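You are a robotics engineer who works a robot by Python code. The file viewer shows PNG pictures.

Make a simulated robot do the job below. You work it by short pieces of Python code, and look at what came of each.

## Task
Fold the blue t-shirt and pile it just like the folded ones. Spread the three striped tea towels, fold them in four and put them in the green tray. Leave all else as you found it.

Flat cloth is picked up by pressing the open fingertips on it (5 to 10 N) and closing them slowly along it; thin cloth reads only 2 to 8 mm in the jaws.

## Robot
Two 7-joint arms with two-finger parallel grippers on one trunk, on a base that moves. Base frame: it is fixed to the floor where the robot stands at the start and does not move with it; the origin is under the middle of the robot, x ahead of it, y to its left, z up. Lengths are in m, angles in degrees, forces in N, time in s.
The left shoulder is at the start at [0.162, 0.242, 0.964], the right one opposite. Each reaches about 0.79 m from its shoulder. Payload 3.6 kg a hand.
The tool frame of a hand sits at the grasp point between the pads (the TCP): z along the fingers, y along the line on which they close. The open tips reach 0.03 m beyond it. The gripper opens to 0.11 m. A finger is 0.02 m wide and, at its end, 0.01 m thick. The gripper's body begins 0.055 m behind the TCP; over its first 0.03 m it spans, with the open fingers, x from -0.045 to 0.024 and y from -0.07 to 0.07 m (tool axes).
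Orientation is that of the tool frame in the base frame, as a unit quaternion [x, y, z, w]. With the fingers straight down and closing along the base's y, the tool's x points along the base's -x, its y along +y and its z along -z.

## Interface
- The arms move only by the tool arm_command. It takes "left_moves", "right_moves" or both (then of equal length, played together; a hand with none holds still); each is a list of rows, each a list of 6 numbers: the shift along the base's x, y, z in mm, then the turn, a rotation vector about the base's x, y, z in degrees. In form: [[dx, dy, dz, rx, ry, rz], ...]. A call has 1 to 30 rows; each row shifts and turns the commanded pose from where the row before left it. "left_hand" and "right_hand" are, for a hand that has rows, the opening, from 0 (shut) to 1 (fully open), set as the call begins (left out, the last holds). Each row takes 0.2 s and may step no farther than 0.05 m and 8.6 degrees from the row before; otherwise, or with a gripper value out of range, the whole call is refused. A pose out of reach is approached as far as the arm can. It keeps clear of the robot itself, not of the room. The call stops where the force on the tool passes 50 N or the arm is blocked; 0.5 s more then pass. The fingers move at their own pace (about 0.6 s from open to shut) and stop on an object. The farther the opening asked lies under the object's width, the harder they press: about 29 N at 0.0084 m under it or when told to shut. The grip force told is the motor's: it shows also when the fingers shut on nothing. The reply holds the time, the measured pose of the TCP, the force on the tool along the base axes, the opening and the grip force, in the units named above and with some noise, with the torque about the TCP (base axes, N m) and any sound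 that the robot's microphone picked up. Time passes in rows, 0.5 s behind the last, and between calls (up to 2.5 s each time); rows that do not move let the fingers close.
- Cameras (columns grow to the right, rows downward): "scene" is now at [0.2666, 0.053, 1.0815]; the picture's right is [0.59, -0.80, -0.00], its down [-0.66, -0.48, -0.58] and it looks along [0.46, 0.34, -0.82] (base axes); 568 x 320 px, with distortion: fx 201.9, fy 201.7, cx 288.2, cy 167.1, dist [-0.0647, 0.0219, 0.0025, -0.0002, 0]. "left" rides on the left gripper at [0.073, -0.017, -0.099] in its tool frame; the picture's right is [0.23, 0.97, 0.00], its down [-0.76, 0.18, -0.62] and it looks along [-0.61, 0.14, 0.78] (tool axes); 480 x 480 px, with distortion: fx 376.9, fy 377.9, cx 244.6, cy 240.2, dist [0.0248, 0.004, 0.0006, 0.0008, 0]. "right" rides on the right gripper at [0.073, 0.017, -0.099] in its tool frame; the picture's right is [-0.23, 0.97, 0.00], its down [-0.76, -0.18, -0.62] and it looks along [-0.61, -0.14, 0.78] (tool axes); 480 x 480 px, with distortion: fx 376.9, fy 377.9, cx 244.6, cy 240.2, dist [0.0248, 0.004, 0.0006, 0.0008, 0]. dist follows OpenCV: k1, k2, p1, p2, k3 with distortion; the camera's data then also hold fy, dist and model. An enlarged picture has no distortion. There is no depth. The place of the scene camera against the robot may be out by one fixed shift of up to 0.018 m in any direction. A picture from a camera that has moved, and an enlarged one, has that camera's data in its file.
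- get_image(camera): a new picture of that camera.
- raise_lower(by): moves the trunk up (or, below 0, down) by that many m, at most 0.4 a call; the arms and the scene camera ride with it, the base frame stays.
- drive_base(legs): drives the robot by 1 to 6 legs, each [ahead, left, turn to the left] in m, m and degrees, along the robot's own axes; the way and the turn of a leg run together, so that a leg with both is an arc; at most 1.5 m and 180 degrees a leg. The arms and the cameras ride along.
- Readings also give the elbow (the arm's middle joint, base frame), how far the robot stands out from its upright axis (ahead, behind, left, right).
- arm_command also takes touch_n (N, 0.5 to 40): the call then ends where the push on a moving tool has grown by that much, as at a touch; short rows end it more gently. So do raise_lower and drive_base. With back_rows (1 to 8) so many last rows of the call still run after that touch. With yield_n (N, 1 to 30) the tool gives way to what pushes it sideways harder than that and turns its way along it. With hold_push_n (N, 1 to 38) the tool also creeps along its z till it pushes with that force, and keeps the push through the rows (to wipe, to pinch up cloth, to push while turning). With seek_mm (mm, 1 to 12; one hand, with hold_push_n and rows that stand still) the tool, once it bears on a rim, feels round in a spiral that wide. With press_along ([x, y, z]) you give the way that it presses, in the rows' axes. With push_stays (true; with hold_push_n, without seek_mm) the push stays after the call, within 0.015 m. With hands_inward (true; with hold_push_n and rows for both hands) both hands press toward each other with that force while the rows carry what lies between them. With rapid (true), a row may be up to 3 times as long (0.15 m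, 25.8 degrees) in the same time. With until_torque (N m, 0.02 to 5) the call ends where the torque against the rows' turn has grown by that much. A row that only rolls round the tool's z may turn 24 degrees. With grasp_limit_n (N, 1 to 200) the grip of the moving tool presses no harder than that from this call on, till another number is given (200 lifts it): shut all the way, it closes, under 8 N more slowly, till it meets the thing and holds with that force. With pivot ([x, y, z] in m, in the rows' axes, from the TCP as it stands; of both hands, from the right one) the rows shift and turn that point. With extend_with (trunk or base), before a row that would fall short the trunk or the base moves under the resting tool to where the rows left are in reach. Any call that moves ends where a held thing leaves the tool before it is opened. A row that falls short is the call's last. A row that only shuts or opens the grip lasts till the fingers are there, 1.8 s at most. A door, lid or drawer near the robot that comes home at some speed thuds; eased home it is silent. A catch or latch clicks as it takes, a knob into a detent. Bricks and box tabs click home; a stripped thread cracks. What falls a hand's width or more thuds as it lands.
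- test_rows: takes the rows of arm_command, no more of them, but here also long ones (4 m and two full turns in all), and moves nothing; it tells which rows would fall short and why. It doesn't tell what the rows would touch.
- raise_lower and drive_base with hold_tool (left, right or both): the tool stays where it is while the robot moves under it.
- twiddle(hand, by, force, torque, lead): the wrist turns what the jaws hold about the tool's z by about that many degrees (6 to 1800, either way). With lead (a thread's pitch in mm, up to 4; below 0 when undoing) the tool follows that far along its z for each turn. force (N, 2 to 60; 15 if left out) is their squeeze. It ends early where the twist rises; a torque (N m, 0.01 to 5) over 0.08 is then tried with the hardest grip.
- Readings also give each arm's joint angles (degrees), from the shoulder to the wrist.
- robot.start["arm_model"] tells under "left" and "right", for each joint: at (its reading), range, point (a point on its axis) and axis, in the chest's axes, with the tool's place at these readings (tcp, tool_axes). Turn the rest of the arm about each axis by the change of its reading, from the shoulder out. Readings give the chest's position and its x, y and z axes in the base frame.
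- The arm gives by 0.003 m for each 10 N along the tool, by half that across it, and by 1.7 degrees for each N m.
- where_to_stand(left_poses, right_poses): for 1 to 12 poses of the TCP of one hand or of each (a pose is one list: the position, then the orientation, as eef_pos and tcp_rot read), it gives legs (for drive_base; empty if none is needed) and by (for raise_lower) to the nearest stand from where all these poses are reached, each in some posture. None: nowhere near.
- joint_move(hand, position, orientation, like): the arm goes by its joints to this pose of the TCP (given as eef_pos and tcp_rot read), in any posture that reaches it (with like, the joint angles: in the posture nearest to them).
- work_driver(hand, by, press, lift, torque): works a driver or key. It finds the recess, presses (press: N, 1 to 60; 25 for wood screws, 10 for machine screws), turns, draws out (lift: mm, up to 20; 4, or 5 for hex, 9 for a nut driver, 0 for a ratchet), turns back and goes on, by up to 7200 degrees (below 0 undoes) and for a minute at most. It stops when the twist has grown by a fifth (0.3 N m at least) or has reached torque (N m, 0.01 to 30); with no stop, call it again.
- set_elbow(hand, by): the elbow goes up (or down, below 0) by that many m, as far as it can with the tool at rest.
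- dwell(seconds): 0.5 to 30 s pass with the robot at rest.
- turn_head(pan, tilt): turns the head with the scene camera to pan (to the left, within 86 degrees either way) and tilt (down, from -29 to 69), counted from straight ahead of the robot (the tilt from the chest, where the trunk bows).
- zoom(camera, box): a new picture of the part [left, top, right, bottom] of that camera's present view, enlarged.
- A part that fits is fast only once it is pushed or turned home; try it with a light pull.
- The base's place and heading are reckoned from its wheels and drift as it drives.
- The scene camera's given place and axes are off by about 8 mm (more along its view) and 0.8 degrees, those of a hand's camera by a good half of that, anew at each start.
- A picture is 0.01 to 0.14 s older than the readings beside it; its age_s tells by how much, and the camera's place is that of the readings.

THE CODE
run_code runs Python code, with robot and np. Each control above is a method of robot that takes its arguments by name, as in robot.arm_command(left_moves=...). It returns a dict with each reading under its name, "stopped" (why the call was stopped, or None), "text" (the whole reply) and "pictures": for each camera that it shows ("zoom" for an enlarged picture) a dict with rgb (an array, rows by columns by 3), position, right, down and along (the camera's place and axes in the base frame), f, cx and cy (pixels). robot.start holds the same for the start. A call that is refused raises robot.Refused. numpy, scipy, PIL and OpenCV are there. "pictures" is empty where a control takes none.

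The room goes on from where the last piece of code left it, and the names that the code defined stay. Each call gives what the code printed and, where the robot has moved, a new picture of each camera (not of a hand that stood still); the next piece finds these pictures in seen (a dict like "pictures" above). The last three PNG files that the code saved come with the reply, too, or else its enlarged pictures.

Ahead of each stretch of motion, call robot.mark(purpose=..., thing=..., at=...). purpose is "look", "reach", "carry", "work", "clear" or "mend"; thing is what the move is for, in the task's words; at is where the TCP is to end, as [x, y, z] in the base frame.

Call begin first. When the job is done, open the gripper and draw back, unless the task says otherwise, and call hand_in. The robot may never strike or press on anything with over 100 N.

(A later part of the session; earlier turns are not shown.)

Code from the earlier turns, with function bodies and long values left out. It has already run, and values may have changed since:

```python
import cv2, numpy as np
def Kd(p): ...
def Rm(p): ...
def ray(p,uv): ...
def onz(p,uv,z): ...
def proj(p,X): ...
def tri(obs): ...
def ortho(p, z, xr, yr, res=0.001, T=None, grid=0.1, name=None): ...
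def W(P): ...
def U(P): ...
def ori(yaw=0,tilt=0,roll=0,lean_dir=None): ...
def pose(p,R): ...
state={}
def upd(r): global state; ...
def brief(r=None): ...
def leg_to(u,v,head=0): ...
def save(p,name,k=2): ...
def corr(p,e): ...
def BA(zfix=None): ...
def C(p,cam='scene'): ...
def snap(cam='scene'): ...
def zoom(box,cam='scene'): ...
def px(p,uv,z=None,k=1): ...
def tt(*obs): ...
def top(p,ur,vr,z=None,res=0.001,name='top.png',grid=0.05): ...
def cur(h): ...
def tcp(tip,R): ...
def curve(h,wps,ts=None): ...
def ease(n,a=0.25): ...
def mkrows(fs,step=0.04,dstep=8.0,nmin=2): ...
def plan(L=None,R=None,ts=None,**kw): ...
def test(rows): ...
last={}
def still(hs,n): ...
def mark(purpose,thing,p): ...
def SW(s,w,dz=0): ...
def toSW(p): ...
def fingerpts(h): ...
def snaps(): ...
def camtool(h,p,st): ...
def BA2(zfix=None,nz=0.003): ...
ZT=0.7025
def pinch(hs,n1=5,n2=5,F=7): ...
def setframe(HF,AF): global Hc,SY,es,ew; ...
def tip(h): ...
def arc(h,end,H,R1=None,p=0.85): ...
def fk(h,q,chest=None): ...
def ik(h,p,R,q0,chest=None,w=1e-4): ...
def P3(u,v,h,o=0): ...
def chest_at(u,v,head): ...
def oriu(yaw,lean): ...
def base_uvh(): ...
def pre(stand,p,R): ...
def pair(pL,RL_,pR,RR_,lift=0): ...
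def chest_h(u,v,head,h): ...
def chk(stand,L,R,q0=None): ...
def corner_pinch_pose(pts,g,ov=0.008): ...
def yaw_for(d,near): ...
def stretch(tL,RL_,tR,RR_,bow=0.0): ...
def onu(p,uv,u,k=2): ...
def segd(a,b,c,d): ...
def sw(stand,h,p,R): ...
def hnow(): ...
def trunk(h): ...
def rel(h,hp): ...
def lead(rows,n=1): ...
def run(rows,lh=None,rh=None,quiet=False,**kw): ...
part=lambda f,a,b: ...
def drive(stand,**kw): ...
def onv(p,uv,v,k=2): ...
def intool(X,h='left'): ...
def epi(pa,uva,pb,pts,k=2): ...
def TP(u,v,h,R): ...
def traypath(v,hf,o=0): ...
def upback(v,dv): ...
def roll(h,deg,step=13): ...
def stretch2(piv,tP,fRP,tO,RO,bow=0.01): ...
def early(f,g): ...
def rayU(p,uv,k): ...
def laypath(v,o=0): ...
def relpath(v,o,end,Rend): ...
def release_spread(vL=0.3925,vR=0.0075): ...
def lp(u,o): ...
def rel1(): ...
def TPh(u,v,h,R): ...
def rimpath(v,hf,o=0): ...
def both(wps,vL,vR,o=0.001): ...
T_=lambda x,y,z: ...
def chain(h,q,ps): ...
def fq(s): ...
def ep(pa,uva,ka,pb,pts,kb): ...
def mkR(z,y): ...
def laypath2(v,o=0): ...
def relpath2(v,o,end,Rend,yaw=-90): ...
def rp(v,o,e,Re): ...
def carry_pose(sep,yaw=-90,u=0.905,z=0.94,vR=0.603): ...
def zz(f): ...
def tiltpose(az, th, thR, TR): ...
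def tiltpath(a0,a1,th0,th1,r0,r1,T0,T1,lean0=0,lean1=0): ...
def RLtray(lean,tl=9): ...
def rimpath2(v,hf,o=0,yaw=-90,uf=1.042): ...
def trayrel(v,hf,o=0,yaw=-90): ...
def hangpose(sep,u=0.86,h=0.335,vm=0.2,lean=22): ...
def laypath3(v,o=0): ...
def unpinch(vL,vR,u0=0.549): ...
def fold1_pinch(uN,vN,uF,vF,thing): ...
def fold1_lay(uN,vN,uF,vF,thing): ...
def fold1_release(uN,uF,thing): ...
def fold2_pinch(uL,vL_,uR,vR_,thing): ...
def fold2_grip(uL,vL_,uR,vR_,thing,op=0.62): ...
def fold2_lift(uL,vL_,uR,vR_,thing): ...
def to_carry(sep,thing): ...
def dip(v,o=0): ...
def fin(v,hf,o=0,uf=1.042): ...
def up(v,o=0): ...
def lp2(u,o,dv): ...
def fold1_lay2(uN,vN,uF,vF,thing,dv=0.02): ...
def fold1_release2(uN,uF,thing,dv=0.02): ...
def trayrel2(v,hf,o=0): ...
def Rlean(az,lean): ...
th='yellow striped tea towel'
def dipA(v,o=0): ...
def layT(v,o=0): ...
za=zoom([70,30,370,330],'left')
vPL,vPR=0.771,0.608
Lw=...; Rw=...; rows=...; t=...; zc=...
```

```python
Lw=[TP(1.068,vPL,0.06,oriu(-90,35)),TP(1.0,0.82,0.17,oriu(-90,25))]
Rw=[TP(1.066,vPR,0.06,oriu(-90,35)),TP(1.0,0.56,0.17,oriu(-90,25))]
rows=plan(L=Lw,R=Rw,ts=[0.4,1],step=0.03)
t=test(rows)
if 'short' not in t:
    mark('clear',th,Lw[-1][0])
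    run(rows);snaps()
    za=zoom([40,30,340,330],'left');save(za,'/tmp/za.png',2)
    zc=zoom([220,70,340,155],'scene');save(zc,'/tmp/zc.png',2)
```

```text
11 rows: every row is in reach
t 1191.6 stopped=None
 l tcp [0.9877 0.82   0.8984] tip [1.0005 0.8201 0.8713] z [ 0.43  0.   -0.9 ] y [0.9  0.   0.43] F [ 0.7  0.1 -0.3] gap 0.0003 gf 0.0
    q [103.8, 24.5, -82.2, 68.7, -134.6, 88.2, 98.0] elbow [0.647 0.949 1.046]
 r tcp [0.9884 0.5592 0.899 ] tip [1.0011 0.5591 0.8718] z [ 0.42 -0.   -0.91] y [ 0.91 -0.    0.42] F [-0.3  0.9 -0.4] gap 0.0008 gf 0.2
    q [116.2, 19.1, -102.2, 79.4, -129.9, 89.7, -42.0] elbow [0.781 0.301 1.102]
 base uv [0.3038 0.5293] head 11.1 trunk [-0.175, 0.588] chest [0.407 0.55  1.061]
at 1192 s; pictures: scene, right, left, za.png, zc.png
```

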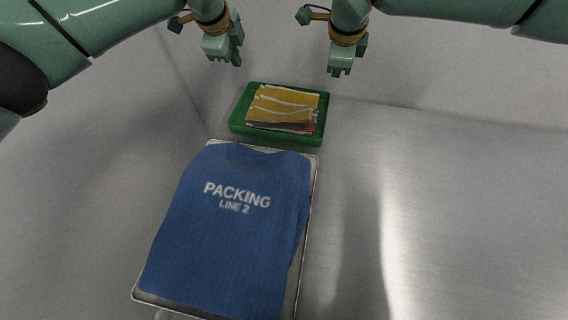

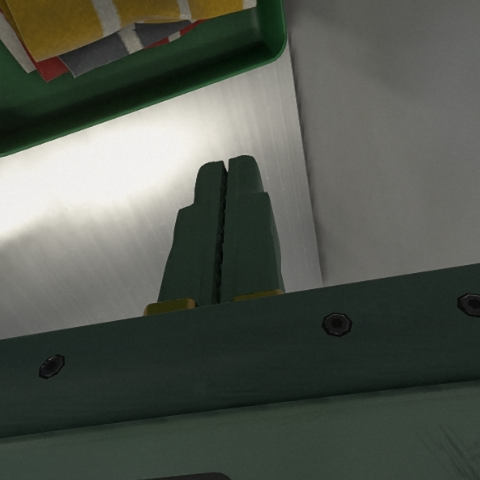

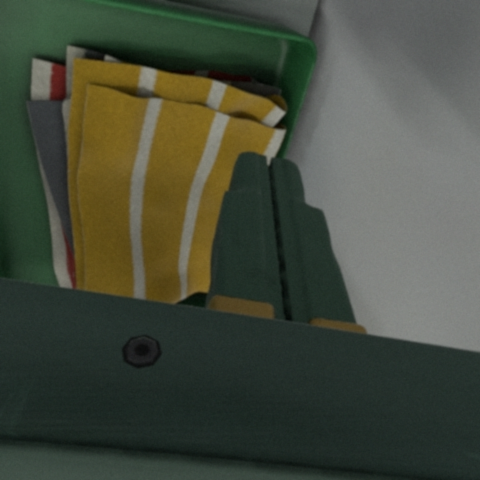

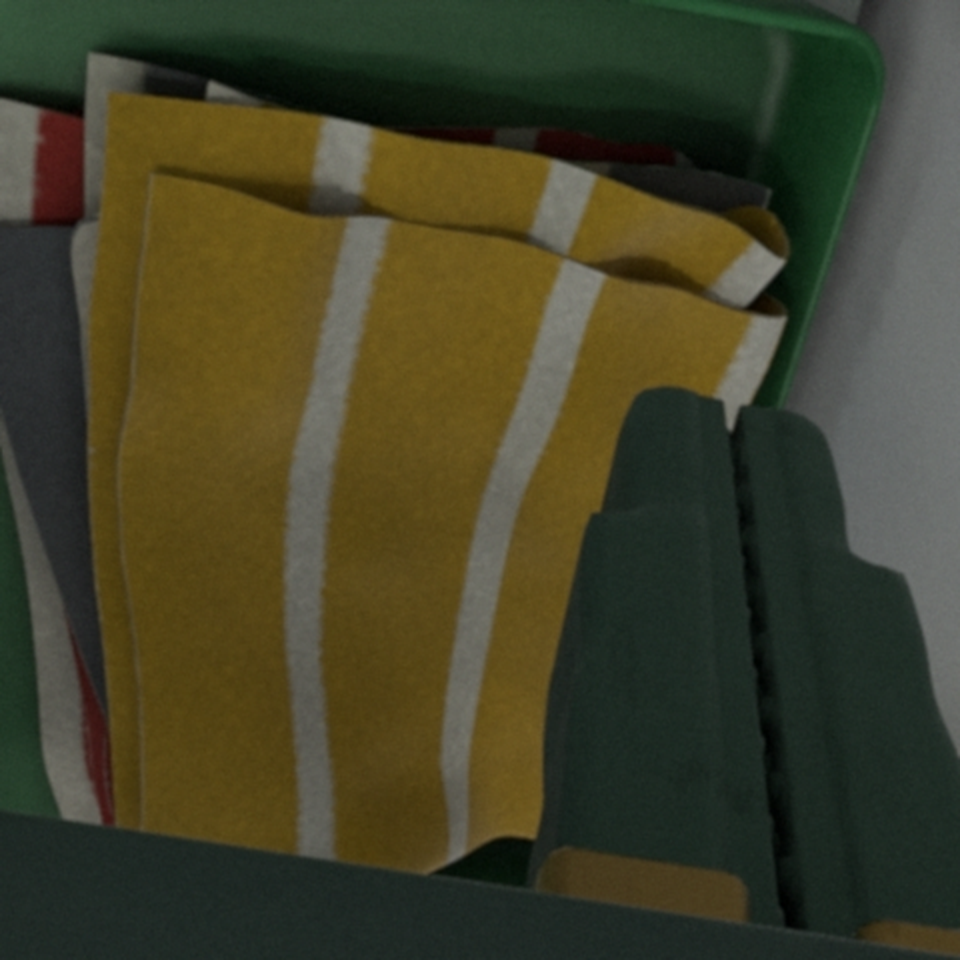

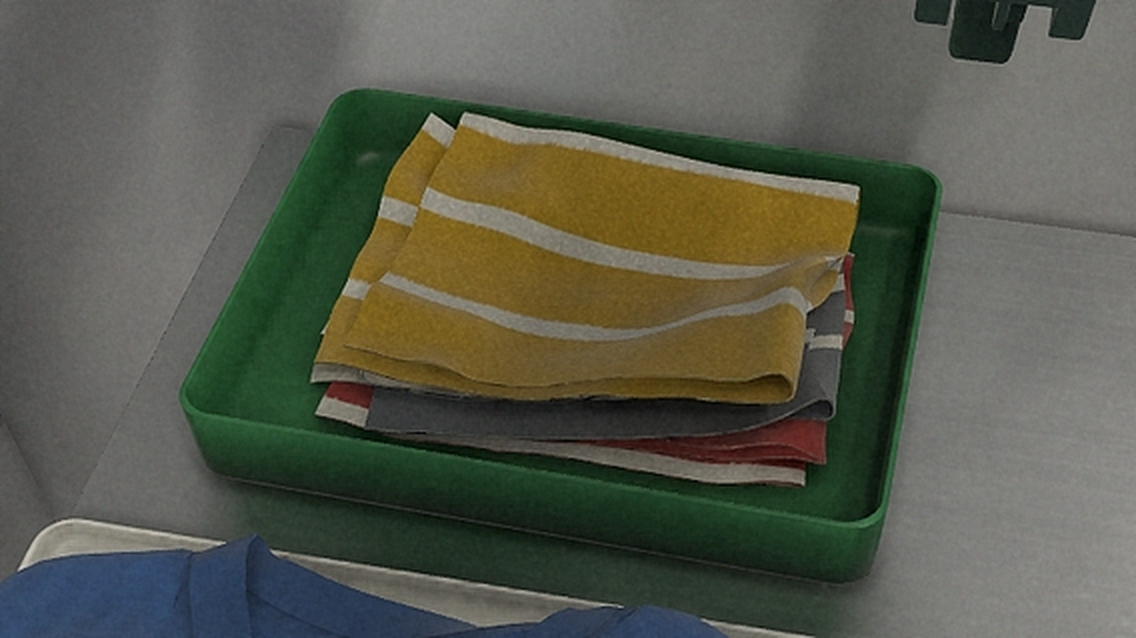

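```python
for n_,a,b in (('far-left outer',(785,318),(464,112)),('far-left inner',(786,258),(431,113)),('near-left outer',(151,174),(345,347)),('near-left inner',(108,95),(315,363)),('white peek',(208,82),(322,334)),('grey hem',(90,53),(310,382))):
    X,res=tt((za,a,2),(zc,b,2));print(n_,X[:2].round(3),'h %.3f'%(X[2]-ZT))
zs=zoom([100,125,360,320],'scene');save(zs,'/tmp/zs.png',2)
```

```text
far-left outer [1.105 0.78 ] h 0.034
far-left inner [1.1   0.795] h 0.034
near-left outer [0.962 0.797] h 0.017
near-left inner [0.956 0.809] h 0.012
white peek [0.974 0.812] h 0.011
grey hem [0.954 0.813] h 0.002
at 1192 s; pictures: zs.png
```

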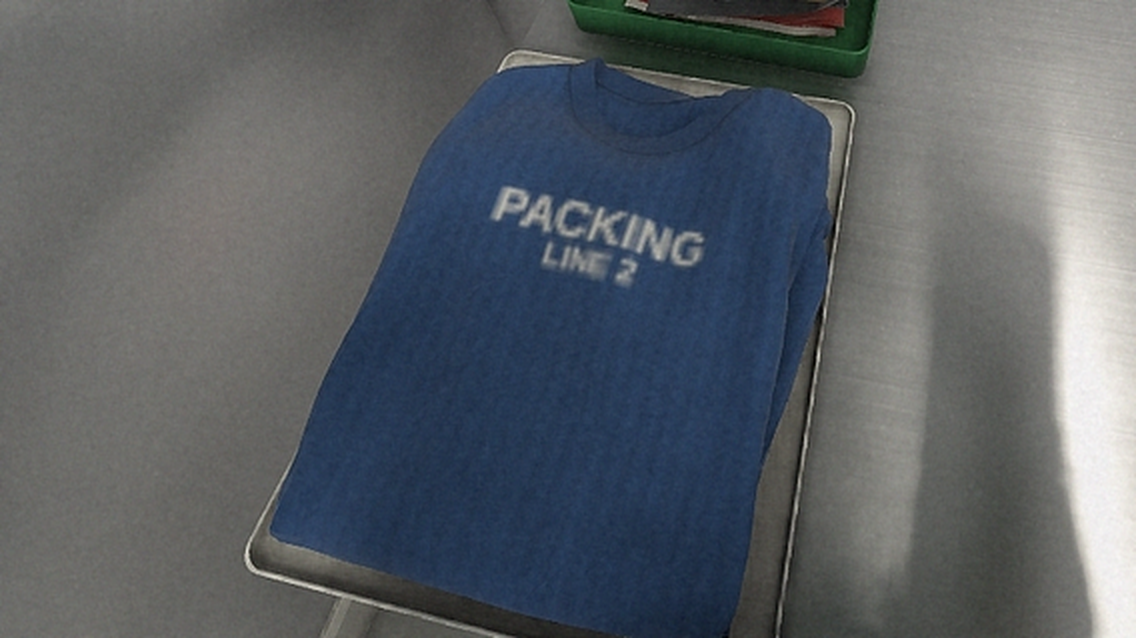

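```python
Lw=[TP(0.78,0.86,0.27,oriu(-90,10))];Rw=[TP(0.80,0.42,0.27,oriu(-90,10))]
rows=plan(L=Lw,R=Rw,step=0.045)
t=test(rows)
if 'short' not in t:
    mark('clear',th,Lw[-1][0])
    run(rows,lh=1,rh=1);snaps()
    save(last['scene'],'/tmp/s.png',2)
    zc=zoom([220,70,340,155],'scene');save(zc,'/tmp/zc.png',2)
```

```text
8 rows: every row is in reach
t 1193.6 stopped=None
 l tcp [0.7741 0.8601 1.0028] tip [0.7793 0.8602 0.9733] z [ 0.17  0.   -0.98] y [ 0.98 -0.    0.17] F [ 0.6 -0.1 -0.2] gap 0.1100 gf 0.0
    q [121.0, 51.4, -83.1, 109.8, -123.8, 120.5, 97.0] elbow [0.539 1.053 1.114]
 r tcp [0.7941 0.4197 1.0021] tip [0.7994 0.4198 0.9726] z [ 0.18  0.   -0.98] y [ 0.98 -0.    0.18] F [-0.5  0.8 -0.5] gap 0.1100 gf 0.1
    q [135.6, 50.5, -96.3, 124.0, -112.4, 112.3, -42.6] elbow [0.705 0.137 1.161]
 base uv [0.3038 0.5293] head 11.1 trunk [-0.175, 0.588] chest [0.406 0.55  1.061]
at 1194 s; pictures: scene, right, left, s.png, zc.png
```

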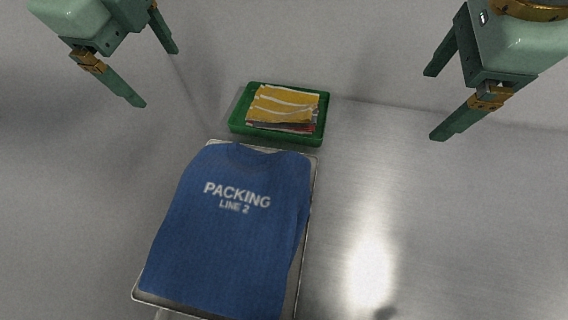

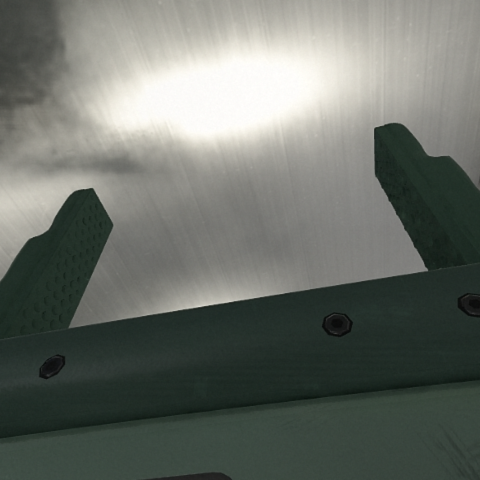

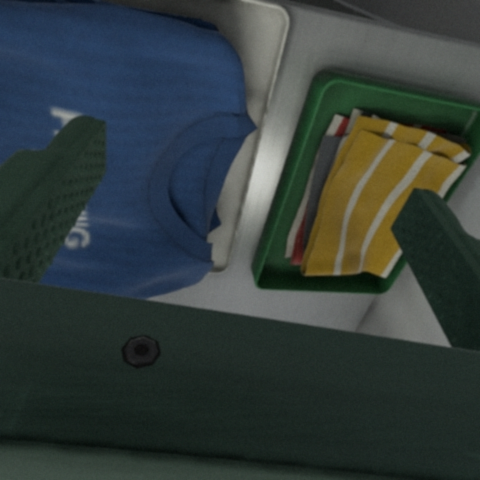

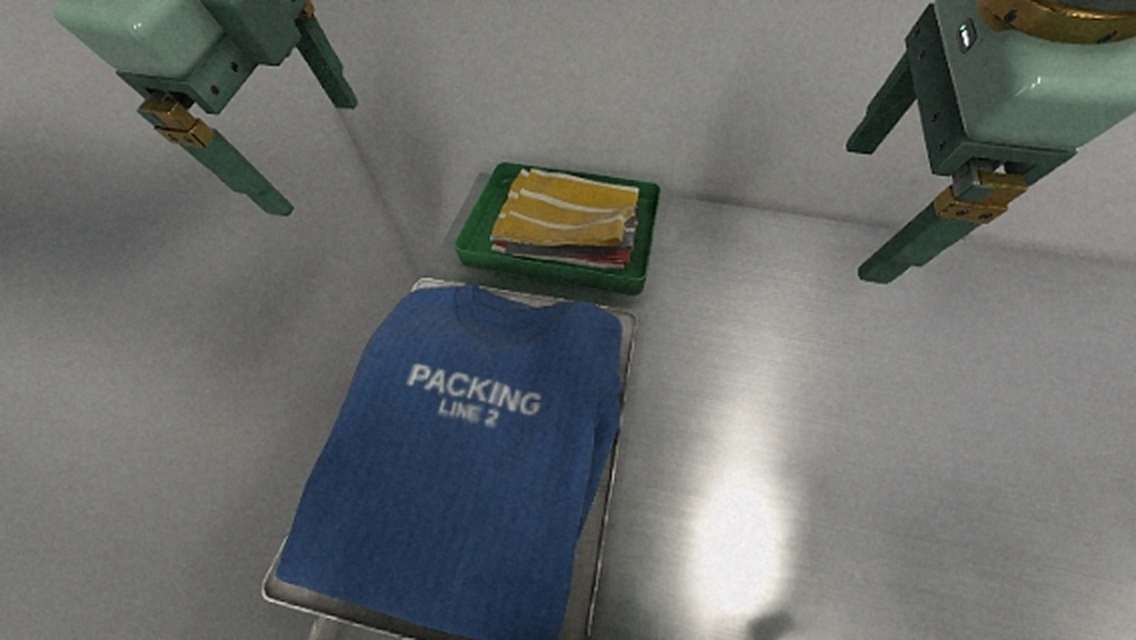

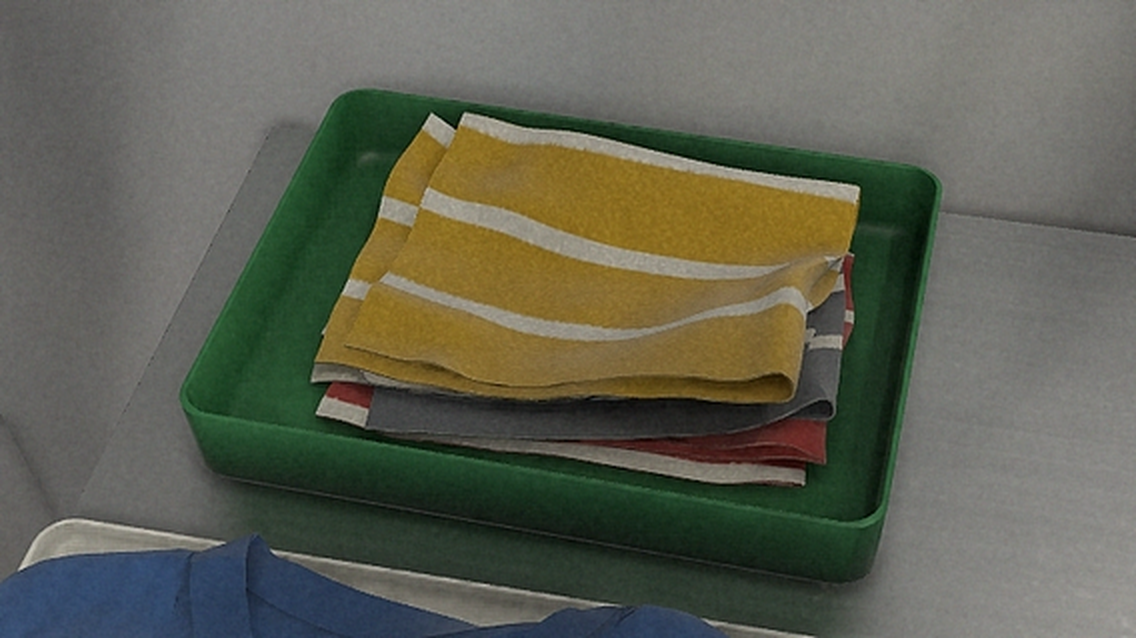

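Request:
hand_in()

```text
Handed in.
```

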